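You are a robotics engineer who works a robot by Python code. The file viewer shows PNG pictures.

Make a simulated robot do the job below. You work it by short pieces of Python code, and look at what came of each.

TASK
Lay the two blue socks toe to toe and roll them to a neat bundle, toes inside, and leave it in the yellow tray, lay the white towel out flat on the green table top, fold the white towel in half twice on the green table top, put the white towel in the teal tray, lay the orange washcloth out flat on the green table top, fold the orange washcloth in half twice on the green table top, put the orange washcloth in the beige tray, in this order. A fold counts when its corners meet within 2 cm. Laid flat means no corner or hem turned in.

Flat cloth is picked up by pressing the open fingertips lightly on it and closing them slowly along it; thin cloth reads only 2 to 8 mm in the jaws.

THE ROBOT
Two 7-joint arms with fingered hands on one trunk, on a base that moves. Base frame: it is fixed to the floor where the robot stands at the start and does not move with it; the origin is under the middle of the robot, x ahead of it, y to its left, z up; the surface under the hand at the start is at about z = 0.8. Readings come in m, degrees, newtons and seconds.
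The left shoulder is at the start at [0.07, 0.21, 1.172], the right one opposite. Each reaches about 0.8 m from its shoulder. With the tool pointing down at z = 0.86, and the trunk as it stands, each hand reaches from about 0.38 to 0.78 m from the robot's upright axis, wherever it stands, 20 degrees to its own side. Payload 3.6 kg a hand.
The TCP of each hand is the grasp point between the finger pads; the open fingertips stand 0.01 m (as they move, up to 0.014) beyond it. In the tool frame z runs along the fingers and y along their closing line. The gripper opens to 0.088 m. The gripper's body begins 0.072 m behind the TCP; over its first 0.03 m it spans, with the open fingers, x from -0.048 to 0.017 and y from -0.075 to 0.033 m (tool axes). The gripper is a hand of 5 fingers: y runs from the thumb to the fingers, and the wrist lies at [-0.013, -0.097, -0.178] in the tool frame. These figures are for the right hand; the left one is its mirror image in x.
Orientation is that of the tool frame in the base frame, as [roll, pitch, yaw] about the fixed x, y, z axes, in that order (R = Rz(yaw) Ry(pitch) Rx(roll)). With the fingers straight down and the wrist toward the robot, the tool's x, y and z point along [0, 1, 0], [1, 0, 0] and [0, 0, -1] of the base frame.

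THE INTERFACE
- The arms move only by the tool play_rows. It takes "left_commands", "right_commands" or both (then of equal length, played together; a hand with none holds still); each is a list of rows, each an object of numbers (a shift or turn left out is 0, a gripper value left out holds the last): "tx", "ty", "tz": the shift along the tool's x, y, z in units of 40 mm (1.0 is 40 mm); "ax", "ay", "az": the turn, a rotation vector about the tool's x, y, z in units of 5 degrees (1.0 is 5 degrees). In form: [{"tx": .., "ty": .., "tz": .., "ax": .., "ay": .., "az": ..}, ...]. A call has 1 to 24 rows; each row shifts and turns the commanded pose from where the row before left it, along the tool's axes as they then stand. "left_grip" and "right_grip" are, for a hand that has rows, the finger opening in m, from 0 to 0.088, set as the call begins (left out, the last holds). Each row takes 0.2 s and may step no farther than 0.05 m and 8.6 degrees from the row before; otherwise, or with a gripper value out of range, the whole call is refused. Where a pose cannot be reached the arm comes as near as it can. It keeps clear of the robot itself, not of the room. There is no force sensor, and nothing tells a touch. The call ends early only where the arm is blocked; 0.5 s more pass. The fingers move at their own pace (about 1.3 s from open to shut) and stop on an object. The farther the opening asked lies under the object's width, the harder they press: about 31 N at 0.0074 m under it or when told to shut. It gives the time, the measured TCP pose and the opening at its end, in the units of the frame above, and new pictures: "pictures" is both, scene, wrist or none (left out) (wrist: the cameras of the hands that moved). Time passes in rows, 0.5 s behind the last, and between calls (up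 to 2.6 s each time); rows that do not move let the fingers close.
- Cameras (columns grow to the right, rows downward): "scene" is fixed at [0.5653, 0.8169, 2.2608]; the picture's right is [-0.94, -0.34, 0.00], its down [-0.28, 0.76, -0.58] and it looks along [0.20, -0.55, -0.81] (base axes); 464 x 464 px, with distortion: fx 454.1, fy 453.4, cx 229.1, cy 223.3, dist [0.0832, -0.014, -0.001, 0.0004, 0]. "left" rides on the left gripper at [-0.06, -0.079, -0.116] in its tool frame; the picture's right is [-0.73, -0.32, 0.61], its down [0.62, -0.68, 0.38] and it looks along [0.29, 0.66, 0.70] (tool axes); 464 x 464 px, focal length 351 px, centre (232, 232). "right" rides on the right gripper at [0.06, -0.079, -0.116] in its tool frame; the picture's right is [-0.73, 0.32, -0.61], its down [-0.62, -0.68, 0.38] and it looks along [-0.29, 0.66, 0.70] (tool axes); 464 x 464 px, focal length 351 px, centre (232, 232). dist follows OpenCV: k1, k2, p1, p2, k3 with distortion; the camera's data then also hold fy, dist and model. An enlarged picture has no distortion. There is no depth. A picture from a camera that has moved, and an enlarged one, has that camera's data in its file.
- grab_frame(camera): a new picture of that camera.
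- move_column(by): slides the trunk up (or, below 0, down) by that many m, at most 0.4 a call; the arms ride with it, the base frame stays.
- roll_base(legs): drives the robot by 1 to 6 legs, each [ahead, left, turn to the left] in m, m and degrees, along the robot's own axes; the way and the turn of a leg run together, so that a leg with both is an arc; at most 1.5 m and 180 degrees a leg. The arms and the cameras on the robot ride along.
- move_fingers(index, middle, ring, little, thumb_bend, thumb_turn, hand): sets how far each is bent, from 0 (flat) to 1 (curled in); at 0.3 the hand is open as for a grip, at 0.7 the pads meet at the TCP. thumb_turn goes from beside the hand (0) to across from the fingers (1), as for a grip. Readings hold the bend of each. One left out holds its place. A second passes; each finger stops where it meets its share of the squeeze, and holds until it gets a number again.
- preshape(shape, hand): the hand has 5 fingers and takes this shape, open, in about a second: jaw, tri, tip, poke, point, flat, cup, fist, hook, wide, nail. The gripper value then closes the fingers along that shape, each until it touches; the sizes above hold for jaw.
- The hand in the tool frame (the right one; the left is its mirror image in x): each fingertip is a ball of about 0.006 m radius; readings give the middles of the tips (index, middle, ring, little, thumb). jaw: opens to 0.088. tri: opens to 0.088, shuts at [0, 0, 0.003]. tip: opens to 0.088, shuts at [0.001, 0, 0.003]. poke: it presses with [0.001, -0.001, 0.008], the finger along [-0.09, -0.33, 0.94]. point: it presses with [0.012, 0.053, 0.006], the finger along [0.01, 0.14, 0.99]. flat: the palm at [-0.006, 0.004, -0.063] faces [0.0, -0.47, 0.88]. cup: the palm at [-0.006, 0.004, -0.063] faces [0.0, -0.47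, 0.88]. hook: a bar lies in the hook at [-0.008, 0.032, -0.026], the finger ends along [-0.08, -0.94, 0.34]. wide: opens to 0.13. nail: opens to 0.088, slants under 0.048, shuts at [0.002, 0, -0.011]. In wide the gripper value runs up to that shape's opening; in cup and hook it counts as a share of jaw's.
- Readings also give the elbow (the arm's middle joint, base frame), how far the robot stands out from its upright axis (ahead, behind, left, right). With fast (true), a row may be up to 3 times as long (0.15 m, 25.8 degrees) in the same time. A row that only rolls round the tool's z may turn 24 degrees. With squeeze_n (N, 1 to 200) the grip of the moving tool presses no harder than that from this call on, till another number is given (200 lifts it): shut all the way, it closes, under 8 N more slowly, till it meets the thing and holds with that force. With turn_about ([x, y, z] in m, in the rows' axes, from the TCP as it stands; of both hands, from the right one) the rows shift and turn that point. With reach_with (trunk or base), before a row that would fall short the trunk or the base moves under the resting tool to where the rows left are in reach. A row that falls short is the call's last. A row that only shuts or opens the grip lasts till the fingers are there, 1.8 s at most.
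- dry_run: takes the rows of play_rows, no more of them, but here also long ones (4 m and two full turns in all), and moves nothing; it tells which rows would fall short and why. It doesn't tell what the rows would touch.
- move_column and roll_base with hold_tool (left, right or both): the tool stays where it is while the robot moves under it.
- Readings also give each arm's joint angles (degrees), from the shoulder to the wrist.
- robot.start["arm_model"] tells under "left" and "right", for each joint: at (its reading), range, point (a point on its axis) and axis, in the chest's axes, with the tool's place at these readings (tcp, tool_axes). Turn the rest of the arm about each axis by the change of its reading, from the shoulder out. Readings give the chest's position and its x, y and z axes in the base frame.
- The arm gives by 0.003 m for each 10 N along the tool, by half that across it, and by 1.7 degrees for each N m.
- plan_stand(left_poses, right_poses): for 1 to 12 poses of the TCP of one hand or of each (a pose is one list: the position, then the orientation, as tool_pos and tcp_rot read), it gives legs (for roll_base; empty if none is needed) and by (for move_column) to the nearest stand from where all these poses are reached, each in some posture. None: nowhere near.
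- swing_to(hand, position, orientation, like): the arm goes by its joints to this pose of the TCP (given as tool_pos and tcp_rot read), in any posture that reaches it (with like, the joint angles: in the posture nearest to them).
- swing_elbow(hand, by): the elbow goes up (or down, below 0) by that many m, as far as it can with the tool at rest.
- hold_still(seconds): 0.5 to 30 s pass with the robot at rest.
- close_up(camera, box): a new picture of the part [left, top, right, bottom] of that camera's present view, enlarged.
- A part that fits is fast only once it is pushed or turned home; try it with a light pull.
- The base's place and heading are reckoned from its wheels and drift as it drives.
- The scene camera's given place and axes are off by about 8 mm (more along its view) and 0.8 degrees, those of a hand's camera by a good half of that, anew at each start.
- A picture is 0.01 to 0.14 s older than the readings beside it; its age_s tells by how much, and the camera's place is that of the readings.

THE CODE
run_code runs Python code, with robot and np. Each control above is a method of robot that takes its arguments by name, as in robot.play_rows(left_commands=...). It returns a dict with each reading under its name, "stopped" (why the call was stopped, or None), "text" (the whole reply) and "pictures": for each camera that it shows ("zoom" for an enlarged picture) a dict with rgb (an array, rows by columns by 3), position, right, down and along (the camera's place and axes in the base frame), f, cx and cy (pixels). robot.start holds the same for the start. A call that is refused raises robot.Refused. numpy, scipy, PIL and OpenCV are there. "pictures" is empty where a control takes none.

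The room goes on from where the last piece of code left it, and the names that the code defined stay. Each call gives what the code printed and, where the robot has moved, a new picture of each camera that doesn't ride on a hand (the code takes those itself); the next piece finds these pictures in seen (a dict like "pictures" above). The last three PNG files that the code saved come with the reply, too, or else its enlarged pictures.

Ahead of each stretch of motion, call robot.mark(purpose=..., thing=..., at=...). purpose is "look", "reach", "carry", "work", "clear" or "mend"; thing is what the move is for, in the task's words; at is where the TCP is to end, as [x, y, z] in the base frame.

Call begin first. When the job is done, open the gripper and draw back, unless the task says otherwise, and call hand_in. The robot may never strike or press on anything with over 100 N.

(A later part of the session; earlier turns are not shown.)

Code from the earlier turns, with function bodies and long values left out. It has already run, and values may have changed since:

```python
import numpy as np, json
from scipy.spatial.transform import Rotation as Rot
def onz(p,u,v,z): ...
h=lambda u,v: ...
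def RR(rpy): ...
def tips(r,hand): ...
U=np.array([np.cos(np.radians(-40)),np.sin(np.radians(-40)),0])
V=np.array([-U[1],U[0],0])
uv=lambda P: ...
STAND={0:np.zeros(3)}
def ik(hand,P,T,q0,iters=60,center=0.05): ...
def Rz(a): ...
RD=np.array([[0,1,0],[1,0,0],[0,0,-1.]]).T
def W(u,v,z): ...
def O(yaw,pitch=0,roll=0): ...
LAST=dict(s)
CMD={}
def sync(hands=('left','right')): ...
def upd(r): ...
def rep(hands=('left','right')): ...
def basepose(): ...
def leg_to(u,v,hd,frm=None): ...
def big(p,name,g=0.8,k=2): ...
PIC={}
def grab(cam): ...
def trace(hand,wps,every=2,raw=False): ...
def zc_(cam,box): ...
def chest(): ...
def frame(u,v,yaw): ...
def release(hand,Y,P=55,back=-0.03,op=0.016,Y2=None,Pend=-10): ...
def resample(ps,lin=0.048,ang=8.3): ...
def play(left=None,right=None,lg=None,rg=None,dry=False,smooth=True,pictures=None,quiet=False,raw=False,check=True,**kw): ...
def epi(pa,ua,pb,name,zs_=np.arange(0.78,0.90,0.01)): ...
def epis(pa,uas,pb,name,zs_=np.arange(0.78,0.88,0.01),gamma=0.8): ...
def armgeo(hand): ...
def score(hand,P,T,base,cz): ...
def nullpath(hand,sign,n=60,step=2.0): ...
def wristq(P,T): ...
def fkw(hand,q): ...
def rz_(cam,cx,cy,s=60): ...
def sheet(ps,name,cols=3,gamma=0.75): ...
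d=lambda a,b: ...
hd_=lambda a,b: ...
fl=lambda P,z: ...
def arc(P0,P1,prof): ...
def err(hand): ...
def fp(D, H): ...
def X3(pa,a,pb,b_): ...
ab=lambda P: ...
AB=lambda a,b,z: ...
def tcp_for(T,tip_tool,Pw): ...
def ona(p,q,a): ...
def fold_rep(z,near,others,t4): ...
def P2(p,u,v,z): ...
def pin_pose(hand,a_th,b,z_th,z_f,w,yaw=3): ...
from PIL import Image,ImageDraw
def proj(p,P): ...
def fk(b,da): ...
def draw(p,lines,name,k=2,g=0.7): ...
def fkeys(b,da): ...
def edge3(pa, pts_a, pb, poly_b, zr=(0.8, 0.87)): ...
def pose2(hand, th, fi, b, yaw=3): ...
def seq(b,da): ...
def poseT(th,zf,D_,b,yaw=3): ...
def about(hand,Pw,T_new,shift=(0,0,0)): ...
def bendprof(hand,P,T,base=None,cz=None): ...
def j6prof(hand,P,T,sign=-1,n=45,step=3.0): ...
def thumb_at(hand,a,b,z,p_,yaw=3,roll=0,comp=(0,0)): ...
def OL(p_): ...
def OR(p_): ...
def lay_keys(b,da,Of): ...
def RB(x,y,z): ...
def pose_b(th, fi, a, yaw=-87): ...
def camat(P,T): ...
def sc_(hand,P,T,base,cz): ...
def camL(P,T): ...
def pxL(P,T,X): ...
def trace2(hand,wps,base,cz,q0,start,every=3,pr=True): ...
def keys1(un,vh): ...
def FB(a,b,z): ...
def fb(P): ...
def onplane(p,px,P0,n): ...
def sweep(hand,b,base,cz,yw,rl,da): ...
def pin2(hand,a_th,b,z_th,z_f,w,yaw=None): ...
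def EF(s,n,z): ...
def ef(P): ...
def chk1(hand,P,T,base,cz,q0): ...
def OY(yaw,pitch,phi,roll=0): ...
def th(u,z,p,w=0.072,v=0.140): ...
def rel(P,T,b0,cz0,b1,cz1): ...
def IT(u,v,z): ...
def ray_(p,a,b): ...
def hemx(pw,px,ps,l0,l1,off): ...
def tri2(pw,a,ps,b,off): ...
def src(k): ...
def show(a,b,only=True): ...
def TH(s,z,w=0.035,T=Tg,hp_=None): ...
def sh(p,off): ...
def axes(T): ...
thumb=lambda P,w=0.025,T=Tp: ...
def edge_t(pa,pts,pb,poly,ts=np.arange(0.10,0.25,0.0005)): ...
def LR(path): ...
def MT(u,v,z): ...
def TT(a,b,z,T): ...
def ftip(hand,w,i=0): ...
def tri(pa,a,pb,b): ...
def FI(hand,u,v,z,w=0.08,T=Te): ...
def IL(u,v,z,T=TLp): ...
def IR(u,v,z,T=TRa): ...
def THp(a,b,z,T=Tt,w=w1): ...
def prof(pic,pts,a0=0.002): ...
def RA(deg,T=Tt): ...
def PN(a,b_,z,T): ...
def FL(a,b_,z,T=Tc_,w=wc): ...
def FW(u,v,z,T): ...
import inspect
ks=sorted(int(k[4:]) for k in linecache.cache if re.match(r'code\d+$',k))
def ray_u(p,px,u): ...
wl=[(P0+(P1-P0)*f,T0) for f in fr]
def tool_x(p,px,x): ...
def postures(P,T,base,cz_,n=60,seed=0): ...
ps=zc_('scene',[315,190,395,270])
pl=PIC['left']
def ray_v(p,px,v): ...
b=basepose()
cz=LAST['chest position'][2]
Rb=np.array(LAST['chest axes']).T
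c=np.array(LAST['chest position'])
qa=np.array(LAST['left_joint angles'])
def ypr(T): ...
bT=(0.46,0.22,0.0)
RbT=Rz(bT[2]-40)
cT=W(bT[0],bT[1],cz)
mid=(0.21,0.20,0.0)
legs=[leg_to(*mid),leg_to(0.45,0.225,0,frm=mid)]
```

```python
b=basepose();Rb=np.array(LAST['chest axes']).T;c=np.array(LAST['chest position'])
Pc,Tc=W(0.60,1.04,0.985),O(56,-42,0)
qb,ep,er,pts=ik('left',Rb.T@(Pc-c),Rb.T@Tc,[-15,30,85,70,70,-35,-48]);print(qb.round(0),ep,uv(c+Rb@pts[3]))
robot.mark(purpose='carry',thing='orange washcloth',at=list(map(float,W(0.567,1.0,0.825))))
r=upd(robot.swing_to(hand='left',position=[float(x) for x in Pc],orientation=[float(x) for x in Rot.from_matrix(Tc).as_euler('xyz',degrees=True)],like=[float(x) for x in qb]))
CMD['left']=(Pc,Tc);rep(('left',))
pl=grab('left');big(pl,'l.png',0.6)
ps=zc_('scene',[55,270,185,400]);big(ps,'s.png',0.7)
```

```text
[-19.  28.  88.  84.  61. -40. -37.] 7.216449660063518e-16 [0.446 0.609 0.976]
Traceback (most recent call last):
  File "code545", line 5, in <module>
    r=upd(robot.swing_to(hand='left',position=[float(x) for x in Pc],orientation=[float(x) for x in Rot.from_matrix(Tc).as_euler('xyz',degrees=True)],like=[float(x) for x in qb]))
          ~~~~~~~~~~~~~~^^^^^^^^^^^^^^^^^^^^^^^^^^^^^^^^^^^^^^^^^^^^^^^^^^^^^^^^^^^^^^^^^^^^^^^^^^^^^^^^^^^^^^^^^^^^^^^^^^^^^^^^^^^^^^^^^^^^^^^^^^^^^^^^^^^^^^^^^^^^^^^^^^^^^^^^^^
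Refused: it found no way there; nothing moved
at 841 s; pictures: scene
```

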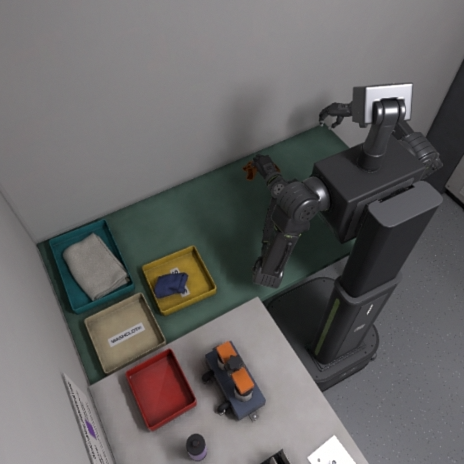

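```python
def devi(q0,q1):
    ps_=np.array([c+Rb@fk('left',q0+(q1-q0)*s,True)[0] for s in np.linspace(0,1,21)]);a,e=ps_[0],ps_[-1];dd=(e-a)/np.linalg.norm(e-a)
    return max(np.linalg.norm(np.cross(p-a,dd)) for p in ps_),max(p@U for p in ps_),min(ps_[:,2])
qa=np.array(LAST['left_joint angles'])
Pc,Tc=W(0.77,0.91,0.99),O(40,-45,0)
qb,ep,er,pts=ik('left',Rb.T@(Pc-c),Rb.T@Tc,[-18,26,70,100,50,-35,-25]);print(qb.round(0),ep,uv(c+Rb@pts[3]),devi(qa,qb))
r=upd(robot.swing_to(hand='left',position=[float(x) for x in Pc],orientation=[float(x) for x in Rot.from_matrix(Tc).as_euler('xyz',degrees=True)],like=[float(x) for x in qb]))
CMD['left']=(Pc,Tc);rep(('left',))
pl=grab('left');big(pl,'l.png',0.6)
wl=[(5,W(0.63,1.03,0.985),O(52,-42,0)),(3,W(0.585,1.06,0.965),O(57,-40,0))]
trace('left',wl,2);play(left=wl,dry=True)
```

```text
[-15.  19.  67. 106.  49. -37. -24.] 3.152427400121712e-16 [0.468 0.563 0.943] (np.float64(0.14861093136535478), np.float64(0.9771302758547091), np.float64(0.967364864988246))
Traceback (most recent call last):
  File "code546", line 7, in <module>
    r=upd(robot.swing_to(hand='left',position=[float(x) for x in Pc],orientation=[float(x) for x in Rot.from_matrix(Tc).as_euler('xyz',degrees=True)],like=[float(x) for x in qb]))
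          ~~~~~~~~~~~~~~^^^^^^^^^^^^^^^^^^^^^^^^^^^^^^^^^^^^^^^^^^^^^^^^^^^^^^^^^^^^^^^^^^^^^^^^^^^^^^^^^^^^^^^^^^^^^^^^^^^^^^^^^^^^^^^^^^^^^^^^^^^^^^^^^^^^^^^^^^^^^^^^^^^^^^^^^^
Refused: it found no way there; nothing moved
at 842 s; pictures: scene
```

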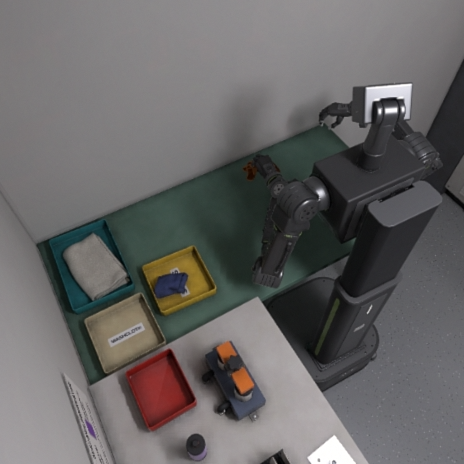

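```python
lay=[(3,W(0.575,1.08,0.905),O(57,-40,0)),(4,W(0.569,1.03,0.85),O(70,-40,0)),(3,W(0.567,1.0,0.826),O(76,-38,0))]
A=[(4,W(0.94,0.48,0.972),O(0,-64,0)),(5,W(0.91,0.70,0.972),O(16,-72,0)),(5,W(0.78,0.90,0.978),O(36,-64,0)),(4,W(0.65,1.02,0.982),O(50,-50,0)),(3,W(0.585,1.06,0.965),O(57,-40,0))]
B=[(4,W(0.92,0.49,0.985),O(12,-46,0)),(5,W(0.87,0.71,0.995),O(32,-44,0)),(5,W(0.76,0.90,0.995),O(50,-42,0)),(4,W(0.65,1.02,0.985),O(57,-41,0)),(3,W(0.585,1.06,0.965),O(57,-40,0))]
for nm,p in[('A',A),('B',B)]:
    print(nm);trace('left',p+lay,2)
    for w in (p,p+lay): play(left=w,dry=True)
```

```text
A
2 [ -11.   34.  -27.  129.  122.   40. -103.] 0.0 0.0 elb [0.504 0.598 0.956] wr [0.732 0.417 0.987]
4 [-19.  38. -13. 123. 101.  30. -75.] 0.0 0.0 elb [0.475 0.622 0.977] wr [0.738 0.493 0.963]
6 [-25.  42.  -3. 118.  90.  32. -57.] 0.0 0.0 elb [0.456 0.641 0.998] wr [0.733 0.557 0.952]
8 [-31.  45.   6. 111.  81.  37. -40.] 0.0 0.0 elb [0.442 0.657 1.02 ] wr [0.722 0.625 0.94 ]
10 [-36.  44.  17. 105.  78.  36. -32.] 0.0 0.0 elb [0.425 0.657 1.029] wr [0.703 0.685 0.941]
12 [-41.  38.  32. 102.  73.  27. -24.] 0.0 0.0 elb [0.394 0.638 1.026] wr [0.658 0.742 0.955]
14 [-42.  33.  45.  97.  63.  18. -13.] 0.0 0.0 elb [0.377 0.621 1.022] wr [0.609 0.791 0.969]
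16 [-47.  33.  55.  91.  56.   9.  -1.] 0.0 0.0 elb [0.362 0.626 1.04 ] wr [0.557 0.84  0.996]
18 [-53.  36.  62.  85.  52.   3.   9.] 0.0 0.0 elb [0.349 0.638 1.066] wr [0.513 0.876 1.022]
20 [-62.  39.  64.  79.  51.   2.  19.] 0.0 0.0 elb [0.338 0.651 1.103] wr [0.477 0.9   1.036]
22 [-64.  43.  60.  71.  48.   4.  27.] 0.0 0.0 elb [0.349 0.666 1.114] wr [0.467 0.918 1.023]
24 [-55.  46.  52.  58.  30.  11.  43.] 0.0 0.0 elb [0.374 0.673 1.091] wr [0.462 0.929 0.979]
26 [-43.  35.  58.  65.  21.   2.  35.] 0.0 0.0 elb [0.378 0.636 1.036] wr [0.476 0.897 0.948]
28 [-31.  24.  66.  74.  13.  -7.  25.] 0.0 0.0 elb [0.398 0.586 0.982] wr [0.493 0.857 0.924]
30 [-25.  18.  70.  78.   9. -11.  21.] 0.0 0.0 elb [0.419 0.557 0.956] wr [0.504 0.833 0.911]
22 rows: every row is in reach
32 rows: every row is in reach
B
2 [  -8.   35.  -30.  136.  137.   56. -116.] 0.0 0.0 elb [0.519 0.601 0.958] wr [0.722 0.402 1.025]
4 [ -12.   47.  -20.  138.  144.   60. -108.] 0.0 0.0 elb [0.51  0.655 1.001] wr [0.726 0.462 1.039]
6 [-25.  58.  -4. 137. 148.  61. -96.] 0.0 0.0 elb [0.486 0.697 1.058] wr [0.722 0.524 1.047]
8 [-44.  58.  19. 134. 152.  56. -91.] 0.0 0.0 elb [0.441 0.704 1.089] wr [0.707 0.588 1.054]
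10 [-51.  50.  34. 129. 157.  48. -95.] 0.0 0.0 elb [0.401 0.685 1.085] wr [0.69  0.649 1.057]
12 [-57.  46.  45. 122. 162.  41. -96.] 0.0 0.0 elb [0.372 0.672 1.093] wr [0.66  0.708 1.06 ]
14 [-63.  44.  53. 114. 164.  36. -92.] 0.0 0.0 elb [0.354 0.669 1.112] wr [0.628 0.762 1.062]
16 [-66.  42.  58. 103. 164.  25. -90.] 0.001 0.5 elb [0.343 0.664 1.119] wr [0.581 0.822 1.059]
18 [-66.  42.  61.  91. 164.  16. -89.] 0.001 0.5 elb [0.339 0.661 1.119] wr [0.536 0.867 1.053]
20 [-66.  41.  63.  81. 164.   4. -89.] 0.0 0.0 elb [0.336 0.657 1.119] wr [0.486 0.898 1.047]
22 [-54.  39.  65.  70. 114.  -6. -51.] 0.0 0.0 elb [0.356 0.653 1.08 ] wr [0.467 0.918 1.023]
24 [-30.  36.  77.  58.  99. -24. -65.] 0.0 0.0 elb [0.419 0.641 1.014] wr [0.462 0.929 0.979]
26 [-27.  29.  75.  65.  84. -16. -52.] 0.0 0.0 elb [0.421 0.613 0.988] wr [0.476 0.897 0.948]
28 [-18.  20.  79.  74.  55. -15. -34.] 0.0 0.0 elb [0.445 0.57  0.953] wr [0.493 0.857 0.924]
30 [-11.  15.  84.  78.  43. -18. -32.] 0.0 0.0 elb [0.476 0.543 0.934] wr [0.504 0.833 0.911]
21 rows: every row is in reach
31 rows: every row is in reach
at 842 s; pictures: scene
```

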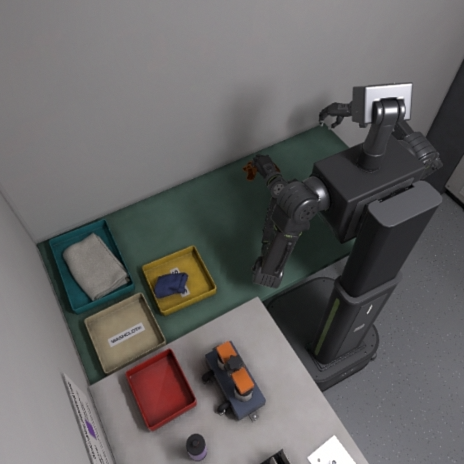

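```python
wl=[(4,W(0.935,0.48,0.975),O(0,-62,0)),(5,W(0.90,0.70,0.975),O(16,-70,0)),(5,W(0.785,0.89,0.98),O(36,-63,0)),(4,W(0.68,0.99,0.985),O(52,-52,0))]
robot.mark(purpose='carry',thing='orange washcloth',at=list(map(float,W(0.567,1.0,0.825))))
r=play(left=wl,pictures='wrist')
pl=PIC['left'];big(pl,'l.png',0.6)
ps=zc_('scene',[70,240,270,440]);big(ps,'s.png',0.7)
```

```text
t 846.9 stopped None base [0.46  0.227 0.1  ] chest z 1.2204
  left [0.6828 0.9918 0.9821] (52, 52, 0) err mm [ 2.8  1.8 -2.9] w 0.0 q [-50, 34, 58, 93, 128, 10, -70] elb [0.352 0.628 1.051] bend [0.68, 0.67, 0.7, 0.72, 0.67, 1.0] tipz [0.9829 0.9851 0.9852 0.9889 0.9687]
at 847 s; pictures: scene, l.png, s.png
```

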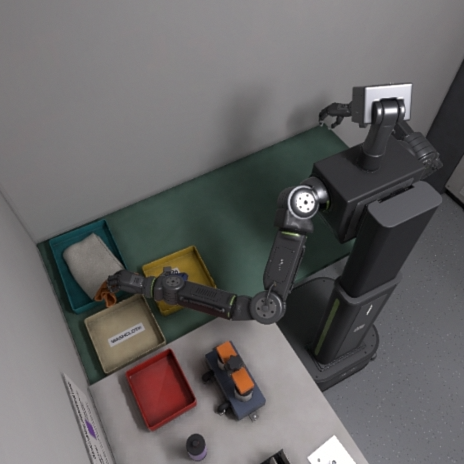

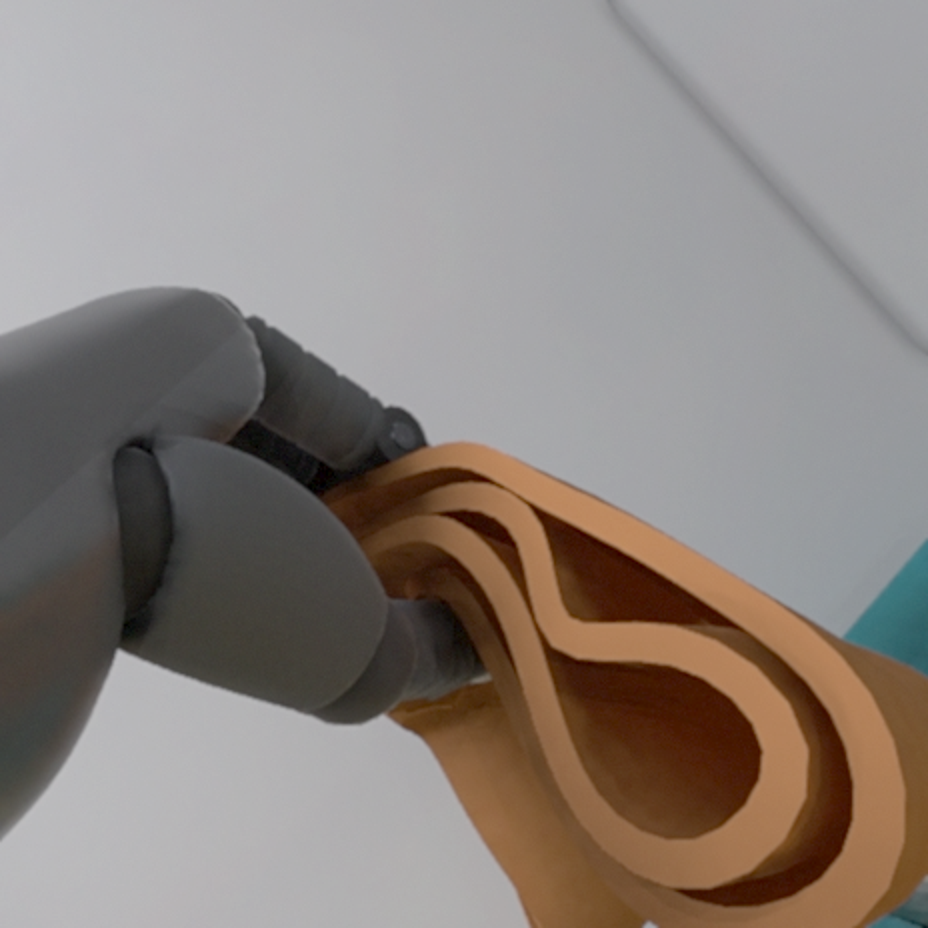

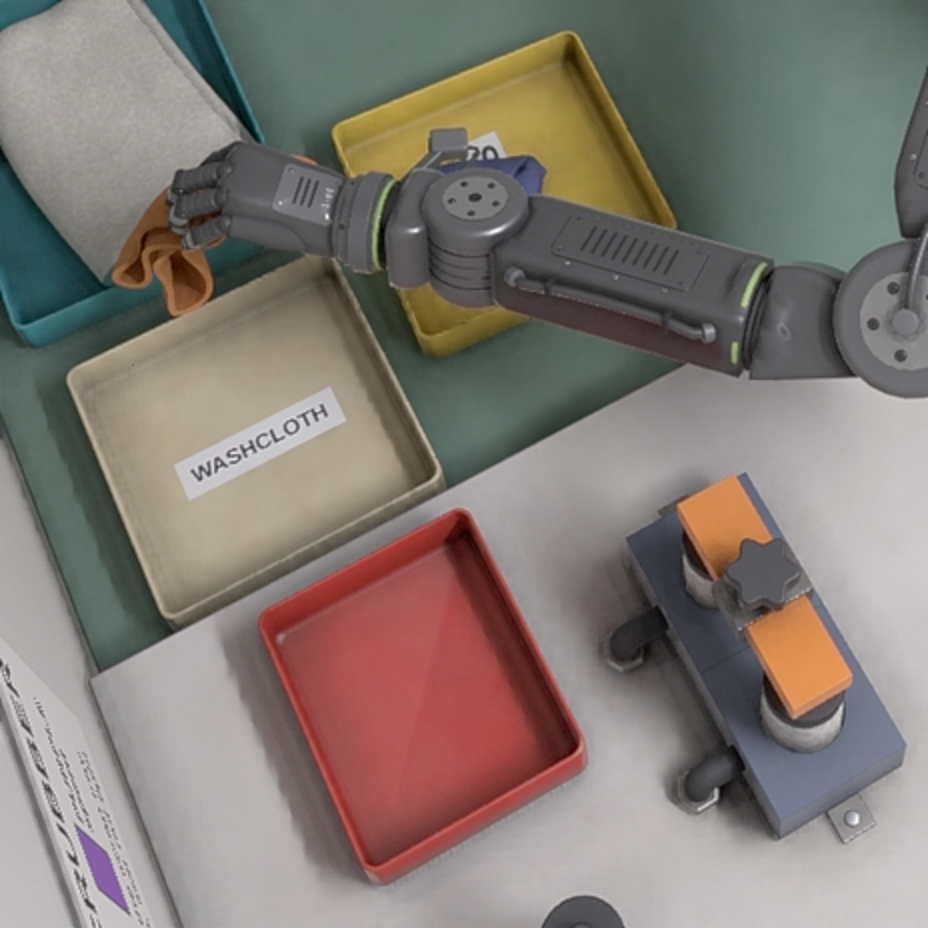

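```python
tp=tips(LAST,'left');print([uv(t).tolist() for t in tp])
za=zc_('scene',[88,262,138,312]);
def pj(p,X):
    dd=np.array(X)-p['position'];return (2*(p['cx']+p['f']*(dd@p['right'])/(dd@p['along'])),2*(p['cy']+p['f']*(dd@p['down'])/(dd@p['along'])))
from PIL import ImageDraw
def mark_(p,pts,name,g=0.7):
    im=Image.fromarray((255*(p['rgb']/255.)**g).astype(np.uint8)).resize((928,928),Image.BICUBIC);dr_=ImageDraw.Draw(im)
    for X in pts:
        x,y=pj(p,X);dr_.ellipse([x-4,y-4,x+4,y+4],outline=(255,0,0),width=2)
    im.save(name)
mark_(za,tp,'a.png')
for z in(0.98,1.0,1.024): print('bar',z,[uv(P2(ps,*px,z)).tolist() for px in[(738,476),(680,503),(765,545)]])
print('plate',[uv(P2(ps,*px,0.93)).tolist() for px in[(746,474),(627,540)]])
print('beige rim',[uv(P2(ps,*px,0.835)).tolist() for px in[(66,374),(325,252),(443,478),(170,620)]])
print('yellow rim',[uv(P2(ps,*px,0.835)).tolist() for px in[(333,127),(572,30),(427,343)]])
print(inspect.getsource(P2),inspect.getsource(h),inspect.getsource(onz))
```

```text
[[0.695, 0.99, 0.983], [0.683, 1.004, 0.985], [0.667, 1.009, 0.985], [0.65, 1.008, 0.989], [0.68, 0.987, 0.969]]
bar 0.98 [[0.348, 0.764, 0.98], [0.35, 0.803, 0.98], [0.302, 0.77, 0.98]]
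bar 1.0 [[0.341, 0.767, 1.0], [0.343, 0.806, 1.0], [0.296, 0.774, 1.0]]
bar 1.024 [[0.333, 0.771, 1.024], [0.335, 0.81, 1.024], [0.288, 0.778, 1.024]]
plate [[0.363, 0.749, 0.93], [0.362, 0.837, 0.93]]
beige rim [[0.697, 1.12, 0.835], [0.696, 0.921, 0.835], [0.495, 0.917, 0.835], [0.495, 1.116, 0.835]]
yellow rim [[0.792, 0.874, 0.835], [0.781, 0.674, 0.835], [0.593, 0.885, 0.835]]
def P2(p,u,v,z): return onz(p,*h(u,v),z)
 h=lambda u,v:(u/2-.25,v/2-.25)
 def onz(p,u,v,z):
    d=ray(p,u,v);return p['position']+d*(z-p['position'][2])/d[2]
at 848 s; pictures: a.png
```

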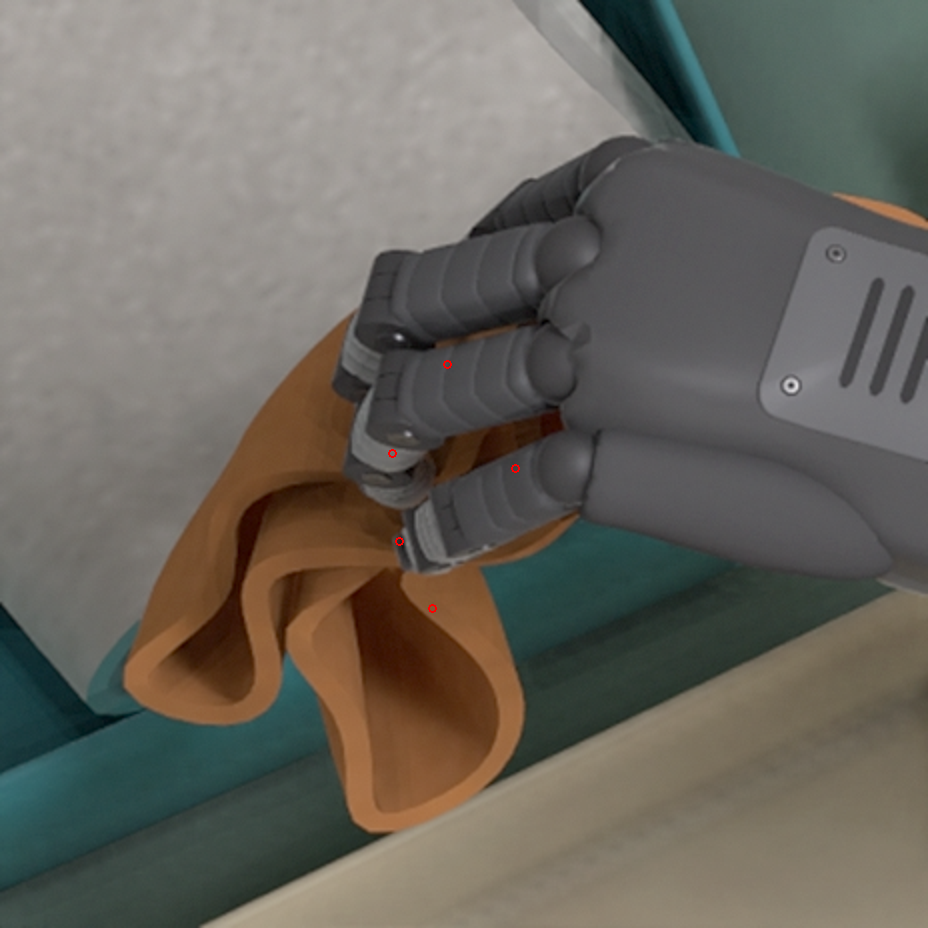

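```python
print('off',uv(tp[2]-P2(za,405,480,0.985)),uv(tp[3]-P2(za,465,545,0.989)))
OFF4=W(-0.0105,0.004,0)
sa_=sh(za,OFF4);Pm=np.array(LAST['left_tool_pos'])
fw=W(np.cos(np.radians(52)),np.sin(np.radians(52)),0);lf=np.cross([0,0,1],fw)
def fl(X): dd=X-Pm;return np.round([dd@fw,dd@lf,dd[2]],3).tolist()
for nm,px,zs in[('bot loop',(375,830),(0.88,0.89,0.90)),('bot loop back',(520,720),(0.89,0.90,0.91)),('top loop',(130,690),(0.89,0.90,0.91)),('roll near',(900,215),(0.91,0.92,0.93))]:
    print(nm,[fl(P2(sa_,*px,z)) for z in zs])
for nm,px in[('roll near',(903,800)),('roll low',(740,927)),('left hem low',(530,925))]:
    C,dv=ray_(pl,*px);print(nm,[fl(C+t*dv/np.linalg.norm(dv)) for t in(0.09,0.11,0.13,0.16)])
lay=[(4,W(0.59,1.055,0.975),O(58,-50,0)),(3,W(0.565,1.078,0.92),O(60,-46,0)),(4,W(0.558,1.038,0.857),O(69,-42,0)),(3,W(0.553,1.004,0.828),O(76,-38,0))]
trace('left',lay,1);play(left=lay,dry=True)
```

```text
off [-0.011  0.005  0.   ] [-0.008  0.009 -0.   ]
bot loop [[0.027, 0.041, -0.102], [0.023, 0.045, -0.092], [0.019, 0.05, -0.082]]
bot loop back [[0.004, 0.021, -0.092], [0.001, 0.025, -0.082], [-0.003, 0.03, -0.072]]
top loop [[0.074, 0.026, -0.092], [0.07, 0.03, -0.082], [0.066, 0.035, -0.072]]
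roll near [[-0.041, -0.078, -0.072], [-0.045, -0.072, -0.062], [-0.048, -0.067, -0.052]]
roll near [[-0.06, -0.049, -0.04], [-0.043, -0.047, -0.05], [-0.027, -0.045, -0.061], [-0.001, -0.042, -0.077]]
roll low [[-0.066, -0.029, -0.04], [-0.05, -0.022, -0.05], [-0.035, -0.016, -0.061], [-0.011, -0.006, -0.077]]
left hem low [[-0.068, -0.011, -0.028], [-0.053, -0.001, -0.036], [-0.038, 0.01, -0.044], [-0.016, 0.026, -0.056]]
1 [-51.  33.  62.  90. 123.   6. -65.] 0.0 0.0 elb [0.348 0.625 1.055] wr [0.522 0.857 1.019]
2 [-49.  32.  65.  86. 115.   1. -59.] 0.0 0.0 elb [0.351 0.622 1.047] wr [0.501 0.872 1.019]
3 [-44.  31.  70.  81. 106.  -5. -55.] 0.0 0.0 elb [0.363 0.618 1.032] wr [0.485 0.884 1.017]
4 [-37.  30.  75.  78.  97. -12. -54.] 0.0 0.0 elb [0.382 0.616 1.015] wr [0.474 0.893 1.015]
5 [-31.  30.  79.  73.  94. -19. -58.] 0.0 0.0 elb [0.404 0.617 1.002] wr [0.465 0.903 1.007]
6 [-26.  31.  83.  67.  95. -23. -66.] 0.0 0.0 elb [0.425 0.621 0.995] wr [0.459 0.912 0.99 ]
7 [-22.  32.  85.  63.  94. -26. -71.] 0.0 0.0 elb [0.439 0.624 0.991] wr [0.457 0.915 0.974]
8 [-20.  30.  85.  63.  91. -24. -69.] 0.0 0.0 elb [0.444 0.616 0.983] wr [0.461 0.908 0.96 ]
9 [-19.  27.  84.  65.  87. -21. -66.] 0.0 0.0 elb [0.445 0.604 0.974] wr [0.466 0.894 0.947]
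10 [-19.  24.  82.  68.  81. -18. -60.] 0.0 0.0 elb [0.445 0.589 0.965] wr [0.472 0.879 0.934]
11 [-18.  21.  82.  71.  72. -16. -53.] 0.0 0.0 elb [0.447 0.575 0.956] wr [0.478 0.864 0.924]
12 [-15.  18.  83.  73.  61. -17. -45.] 0.0 0.0 elb [0.458 0.562 0.947] wr [0.484 0.852 0.918]
13 [-11.  15.  86.  76.  52. -19. -41.] 0.0 0.0 elb [0.475 0.548 0.937] wr [0.49  0.839 0.912]
14 [ -7.  13.  89.  79.  44. -21. -38.] 0.0 0.0 elb [0.492 0.535 0.93 ] wr [0.496 0.827 0.908]
14 rows: every row is in reach
at 848 s; pictures: scene
```

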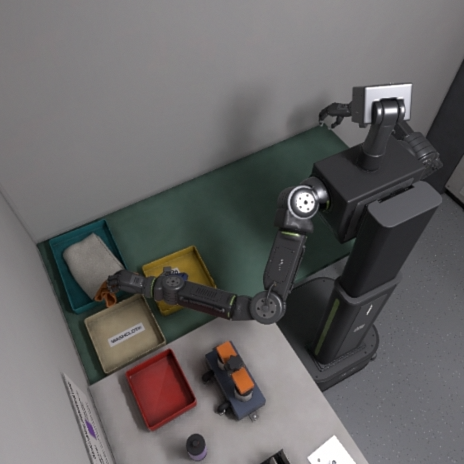

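```python
wl=[(3,W(0.612,1.055,0.975),O(58,-51,0)),(3,W(0.58,1.092,0.932),O(63,-50,0)),(2,W(0.573,1.086,0.902),O(65,-50,0))]
trace('left',wl,2)
robot.mark(purpose='carry',thing='orange washcloth',at=list(map(float,W(0.56,1.0,0.826))))
r=play(left=wl,pictures='wrist')
pl=PIC['left'];big(pl,'l.png',0.6)
ps=zc_('scene',[78,288,170,380]);big(ps,'s.png',0.7)
```

```text
2 [-47.  33.  65.  83. 115.   1. -60.] 0.0 0.0 elb [0.361 0.627 1.044] wr [0.508 0.879 1.015]
4 [-31.  32.  75.  72.  99. -13. -61.] 0.0 0.0 elb [0.409 0.624 1.005] wr [0.487 0.906 1.002]
6 [-18.  33.  84.  61.  98. -21. -77.] 0.0 0.0 elb [0.457 0.629 0.989] wr [0.479 0.921 0.972]
8 [-12.  31.  89.  58.  98. -24. -86.] 0.0 0.0 elb [0.479 0.621 0.977] wr [0.478 0.911 0.942]
t 849.9 stopped None base [0.46  0.227 0.1  ] chest z 1.2193
  left [0.575  1.0865 0.9017] (65, 50, 0) err mm [ 2.   0.5 -0.3] w 0.0 q [-20, 32, 79, 58, 118, -16, -93] elb [0.45  0.62  0.986] bend [0.68, 0.67, 0.7, 0.72, 0.68, 1.0] tipz [0.9023 0.9044 0.9047 0.9088 0.8877]
at 850 s; pictures: scene, l.png, s.png
```

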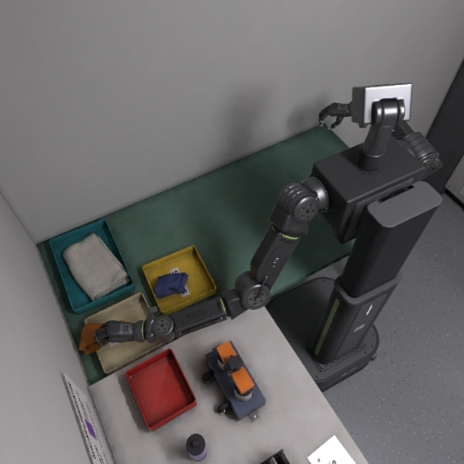

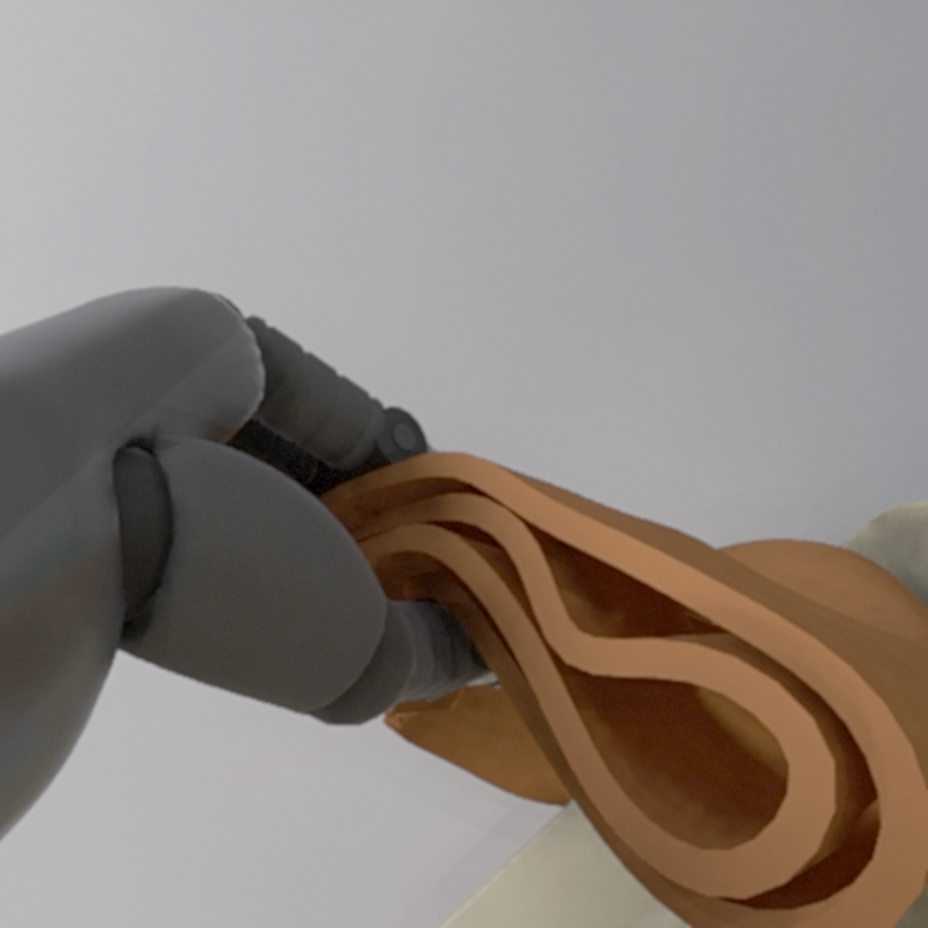

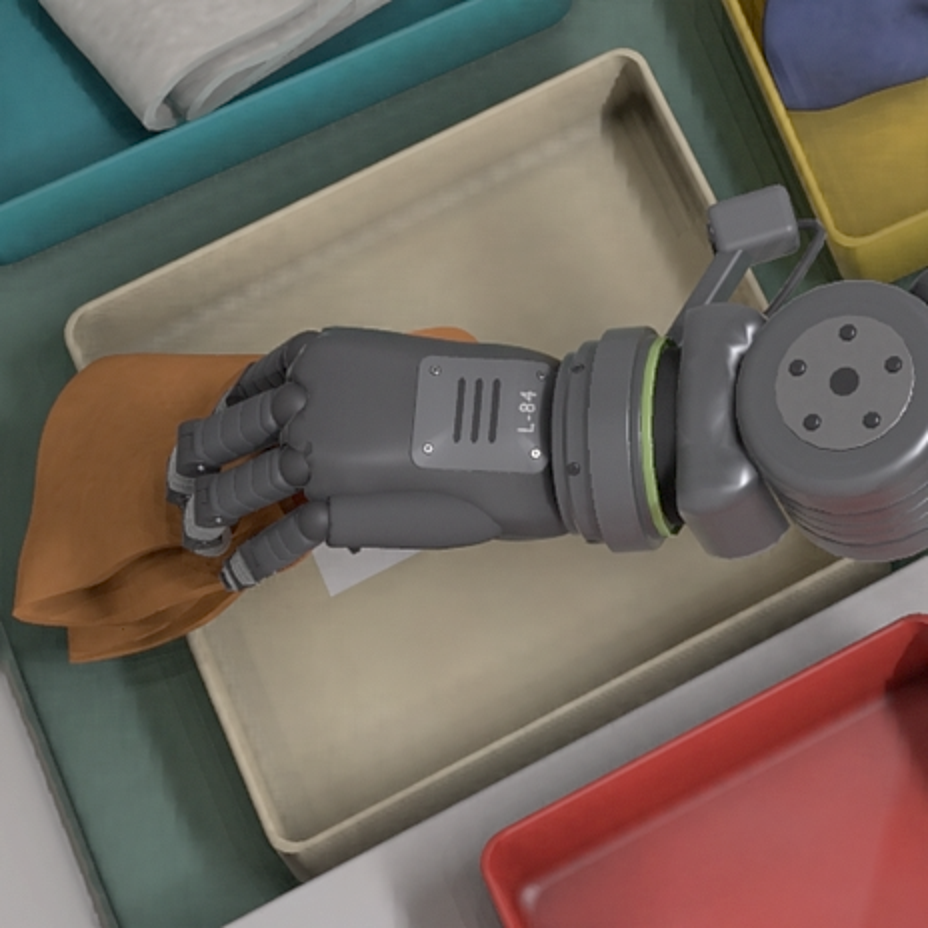

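```python
s0=sh(ps,OFF4);Pm=np.array(LAST['left_tool_pos'])
fw=W(np.cos(np.radians(65)),np.sin(np.radians(65)),0);lf=np.cross([0,0,1],fw)
for nm,px,zs in[('far-left top',(14,615),(0.85,0.86,0.87)),('far-left bottom',(70,660),(0.83,0.84,0.85)),('far-right',(80,370),(0.84,0.85,0.86)),('roll near',(460,330),(0.84,0.85,0.86))]:
    print(nm,[(uv(P2(s0,*px,z)).tolist(),fl(P2(s0,*px,z))) for z in zs])
print('rim',[uv(P2(s0,*px,0.835)).tolist() for px in[(66,318),(630,48),(283,850)]])
print('cam',uv(Pm+RR(LAST['left_tcp_rot'])@np.array([-0.06,-0.079,-0.116])))
mark_(s0,list(tips(LAST,'left'))+[Pm+RR(LAST['left_tcp_rot'])@np.array([-0.06,-0.079,-0.116])],'a.png')
```

```text
far-left top [([0.591, 1.168, 0.85], [0.081, 0.02, -0.052]), ([0.586, 1.167, 0.86], [0.078, 0.024, -0.042]), ([0.581, 1.166, 0.87], [0.075, 0.028, -0.032])]
far-left bottom [([0.578, 1.16, 0.83], [0.068, 0.028, -0.072]), ([0.573, 1.159, 0.84], [0.065, 0.032, -0.062]), ([0.569, 1.157, 0.85], [0.062, 0.036, -0.052])]
far-right [([0.665, 1.124, 0.84], [0.072, -0.065, -0.062]), ([0.659, 1.124, 0.85], [0.069, -0.061, -0.052]), ([0.654, 1.123, 0.86], [0.066, -0.056, -0.042])]
roll near [([0.617, 1.011, 0.84], [-0.05, -0.07, -0.062]), ([0.612, 1.011, 0.85], [-0.053, -0.066, -0.052]), ([0.607, 1.011, 0.86], [-0.055, -0.061, -0.042])]
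rim [[0.687, 1.123, 0.835], [0.688, 0.923, 0.835], [0.487, 1.121, 0.835]]
cam [0.571 0.935 0.916]
at 850 s; pictures: a.png
```

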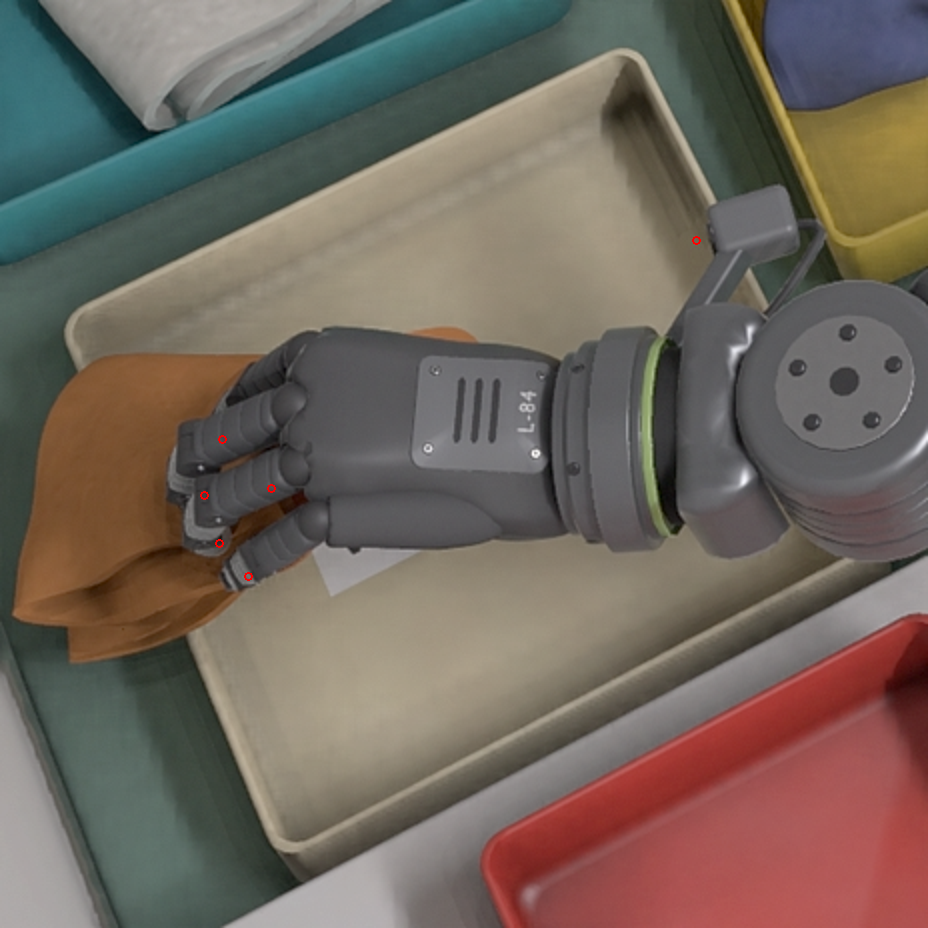

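```python
wl=[(3,W(0.566,1.055,0.868),O(74,-47,0)),(4,W(0.557,1.012,0.840),O(82,-41,-2)),(2,W(0.556,1.0,0.833),O(84,-39,-3))]
trace('left',wl,2)
r=play(left=wl,pictures='wrist')
pl=PIC['left'];big(pl,'l.png',0.6)
ps=zc_('scene',[78,288,170,380]);big(ps,'s.png',0.7)
print([uv(t).tolist() for t in tips(LAST,'left')])
```

```text
2 [-21.  26.  76.  66. 104.  -7. -78.] 0.0 0.0 elb [0.442 0.598 0.969] wr [0.492 0.883 0.925]
4 [-34.  26.  60.  72. 118.  13. -72.] 0.0 0.0 elb [0.393 0.598 0.992] wr [0.504 0.858 0.915]
6 [-38.  24.  56.  78. 131.  22. -80.] 0.0 0.0 elb [0.377 0.589 0.995] wr [0.511 0.835 0.91 ]
8 [-38.  23.  54.  82. 138.  27. -85.] 0.0 0.0 elb [0.372 0.58  0.994] wr [0.518 0.82  0.909]
t 852.7 stopped None base [0.46  0.227 0.1  ] chest z 1.218
  left [0.5588 0.9989 0.8311] (84, 39, -3) err mm [ 2.8 -1.1 -1.9] w 0.0 q [-38, 22, 55, 83, 141, 28, -88] elb [0.374 0.572 0.99 ] bend [0.69, 0.68, 0.7, 0.72, 0.68, 1.0] tipz [0.8305 0.8308 0.8321 0.8375 0.8185]
[[0.57, 1.003, 0.831], [0.55, 1.008, 0.831], [0.536, 1.005, 0.832], [0.522, 0.997, 0.837], [0.558, 0.99, 0.819]]
at 853 s; pictures: scene, l.png, s.png
```

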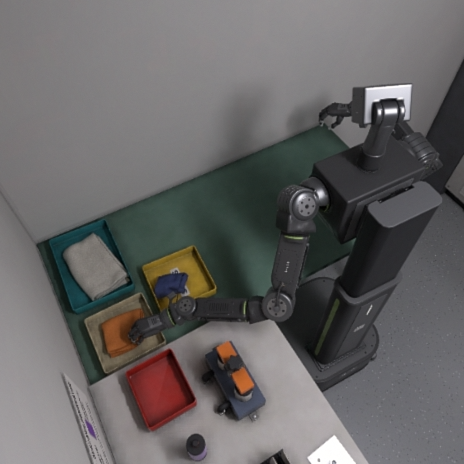

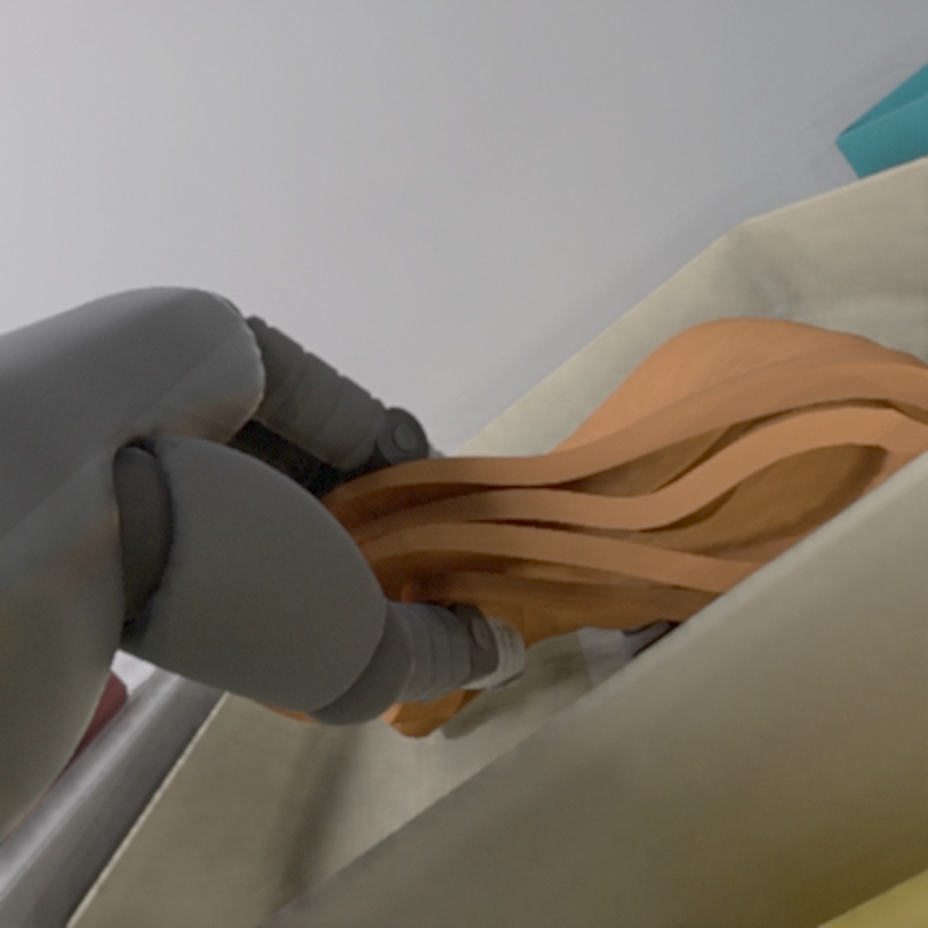

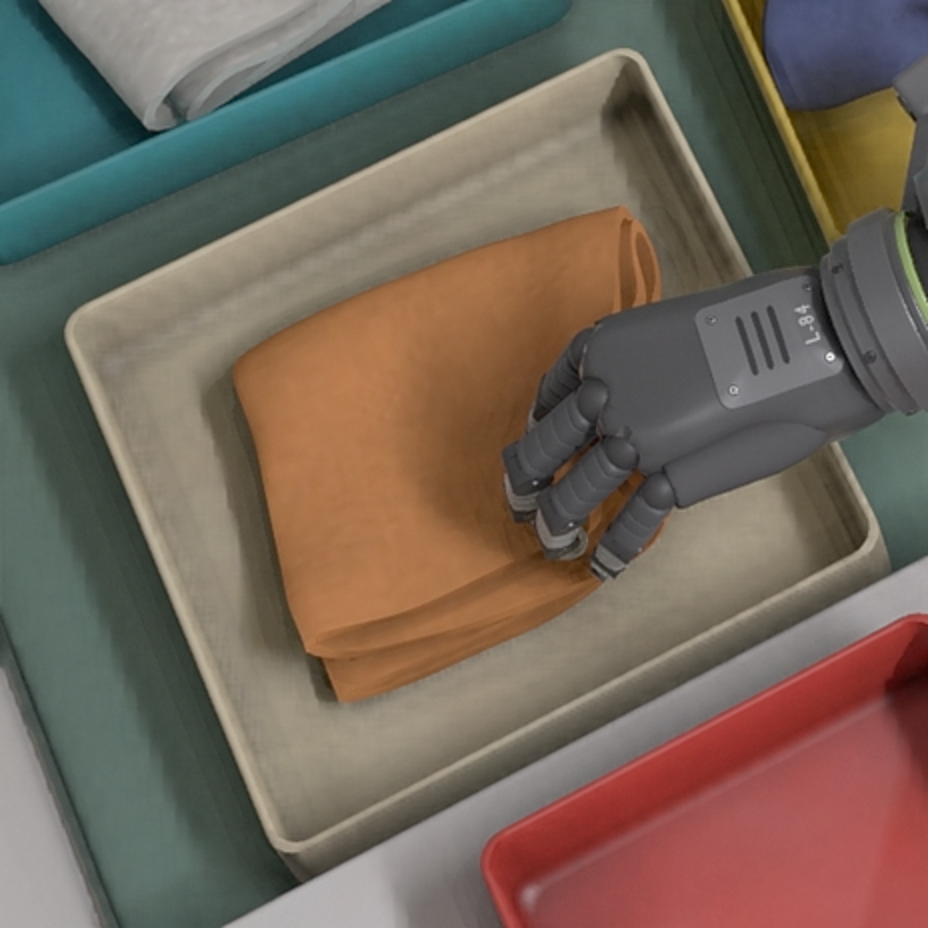

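```python
zl=zc_('left',[120,240,280,400]);big(zl,'a.png',0.55)
za=zc_('scene',[122,322,152,352]);big(za,'b.png',0.55)
s0=sh(ps,OFF4)
for nm,px,z in[('far-left top',(305,650),0.825),('far-left bottom',(338,700),0.806),('far-right',(234,375),0.825),('roll near',(622,208),0.835)]:
    print(nm,uv(P2(s0,*px,z)))
def ray_u2(p,px,us): return [uv(ray_u(p,px,u)).tolist() for u in us]
for px in[(385,718),(418,737),(470,700),(275,710),(310,722)]: print(px,ray_u2(pl,px,(0.545,0.535,0.525)))
```

```text
far-left top [0.547 1.094 0.825]
far-left bottom [0.535 1.092 0.806]
far-right [0.646 1.082 0.825]
roll near [0.634 0.948 0.835]
(385, 718) [[0.545, 0.964, 0.833], [0.535, 0.982, 0.826], [0.525, 1.0, 0.818]]
(418, 737) [[0.545, 0.968, 0.825], [0.535, 0.987, 0.816], [0.525, 1.006, 0.808]]
(470, 700) [[0.545, 0.995, 0.813], [0.535, 1.019, 0.802], [0.525, 1.043, 0.791]]
(275, 710) [[0.545, 0.944, 0.85], [0.535, 0.959, 0.846], [0.525, 0.974, 0.842]]
(310, 722) [[0.545, 0.948, 0.845], [0.535, 0.964, 0.84], [0.525, 0.979, 0.835]]
at 853 s; pictures: a.png, b.png
```

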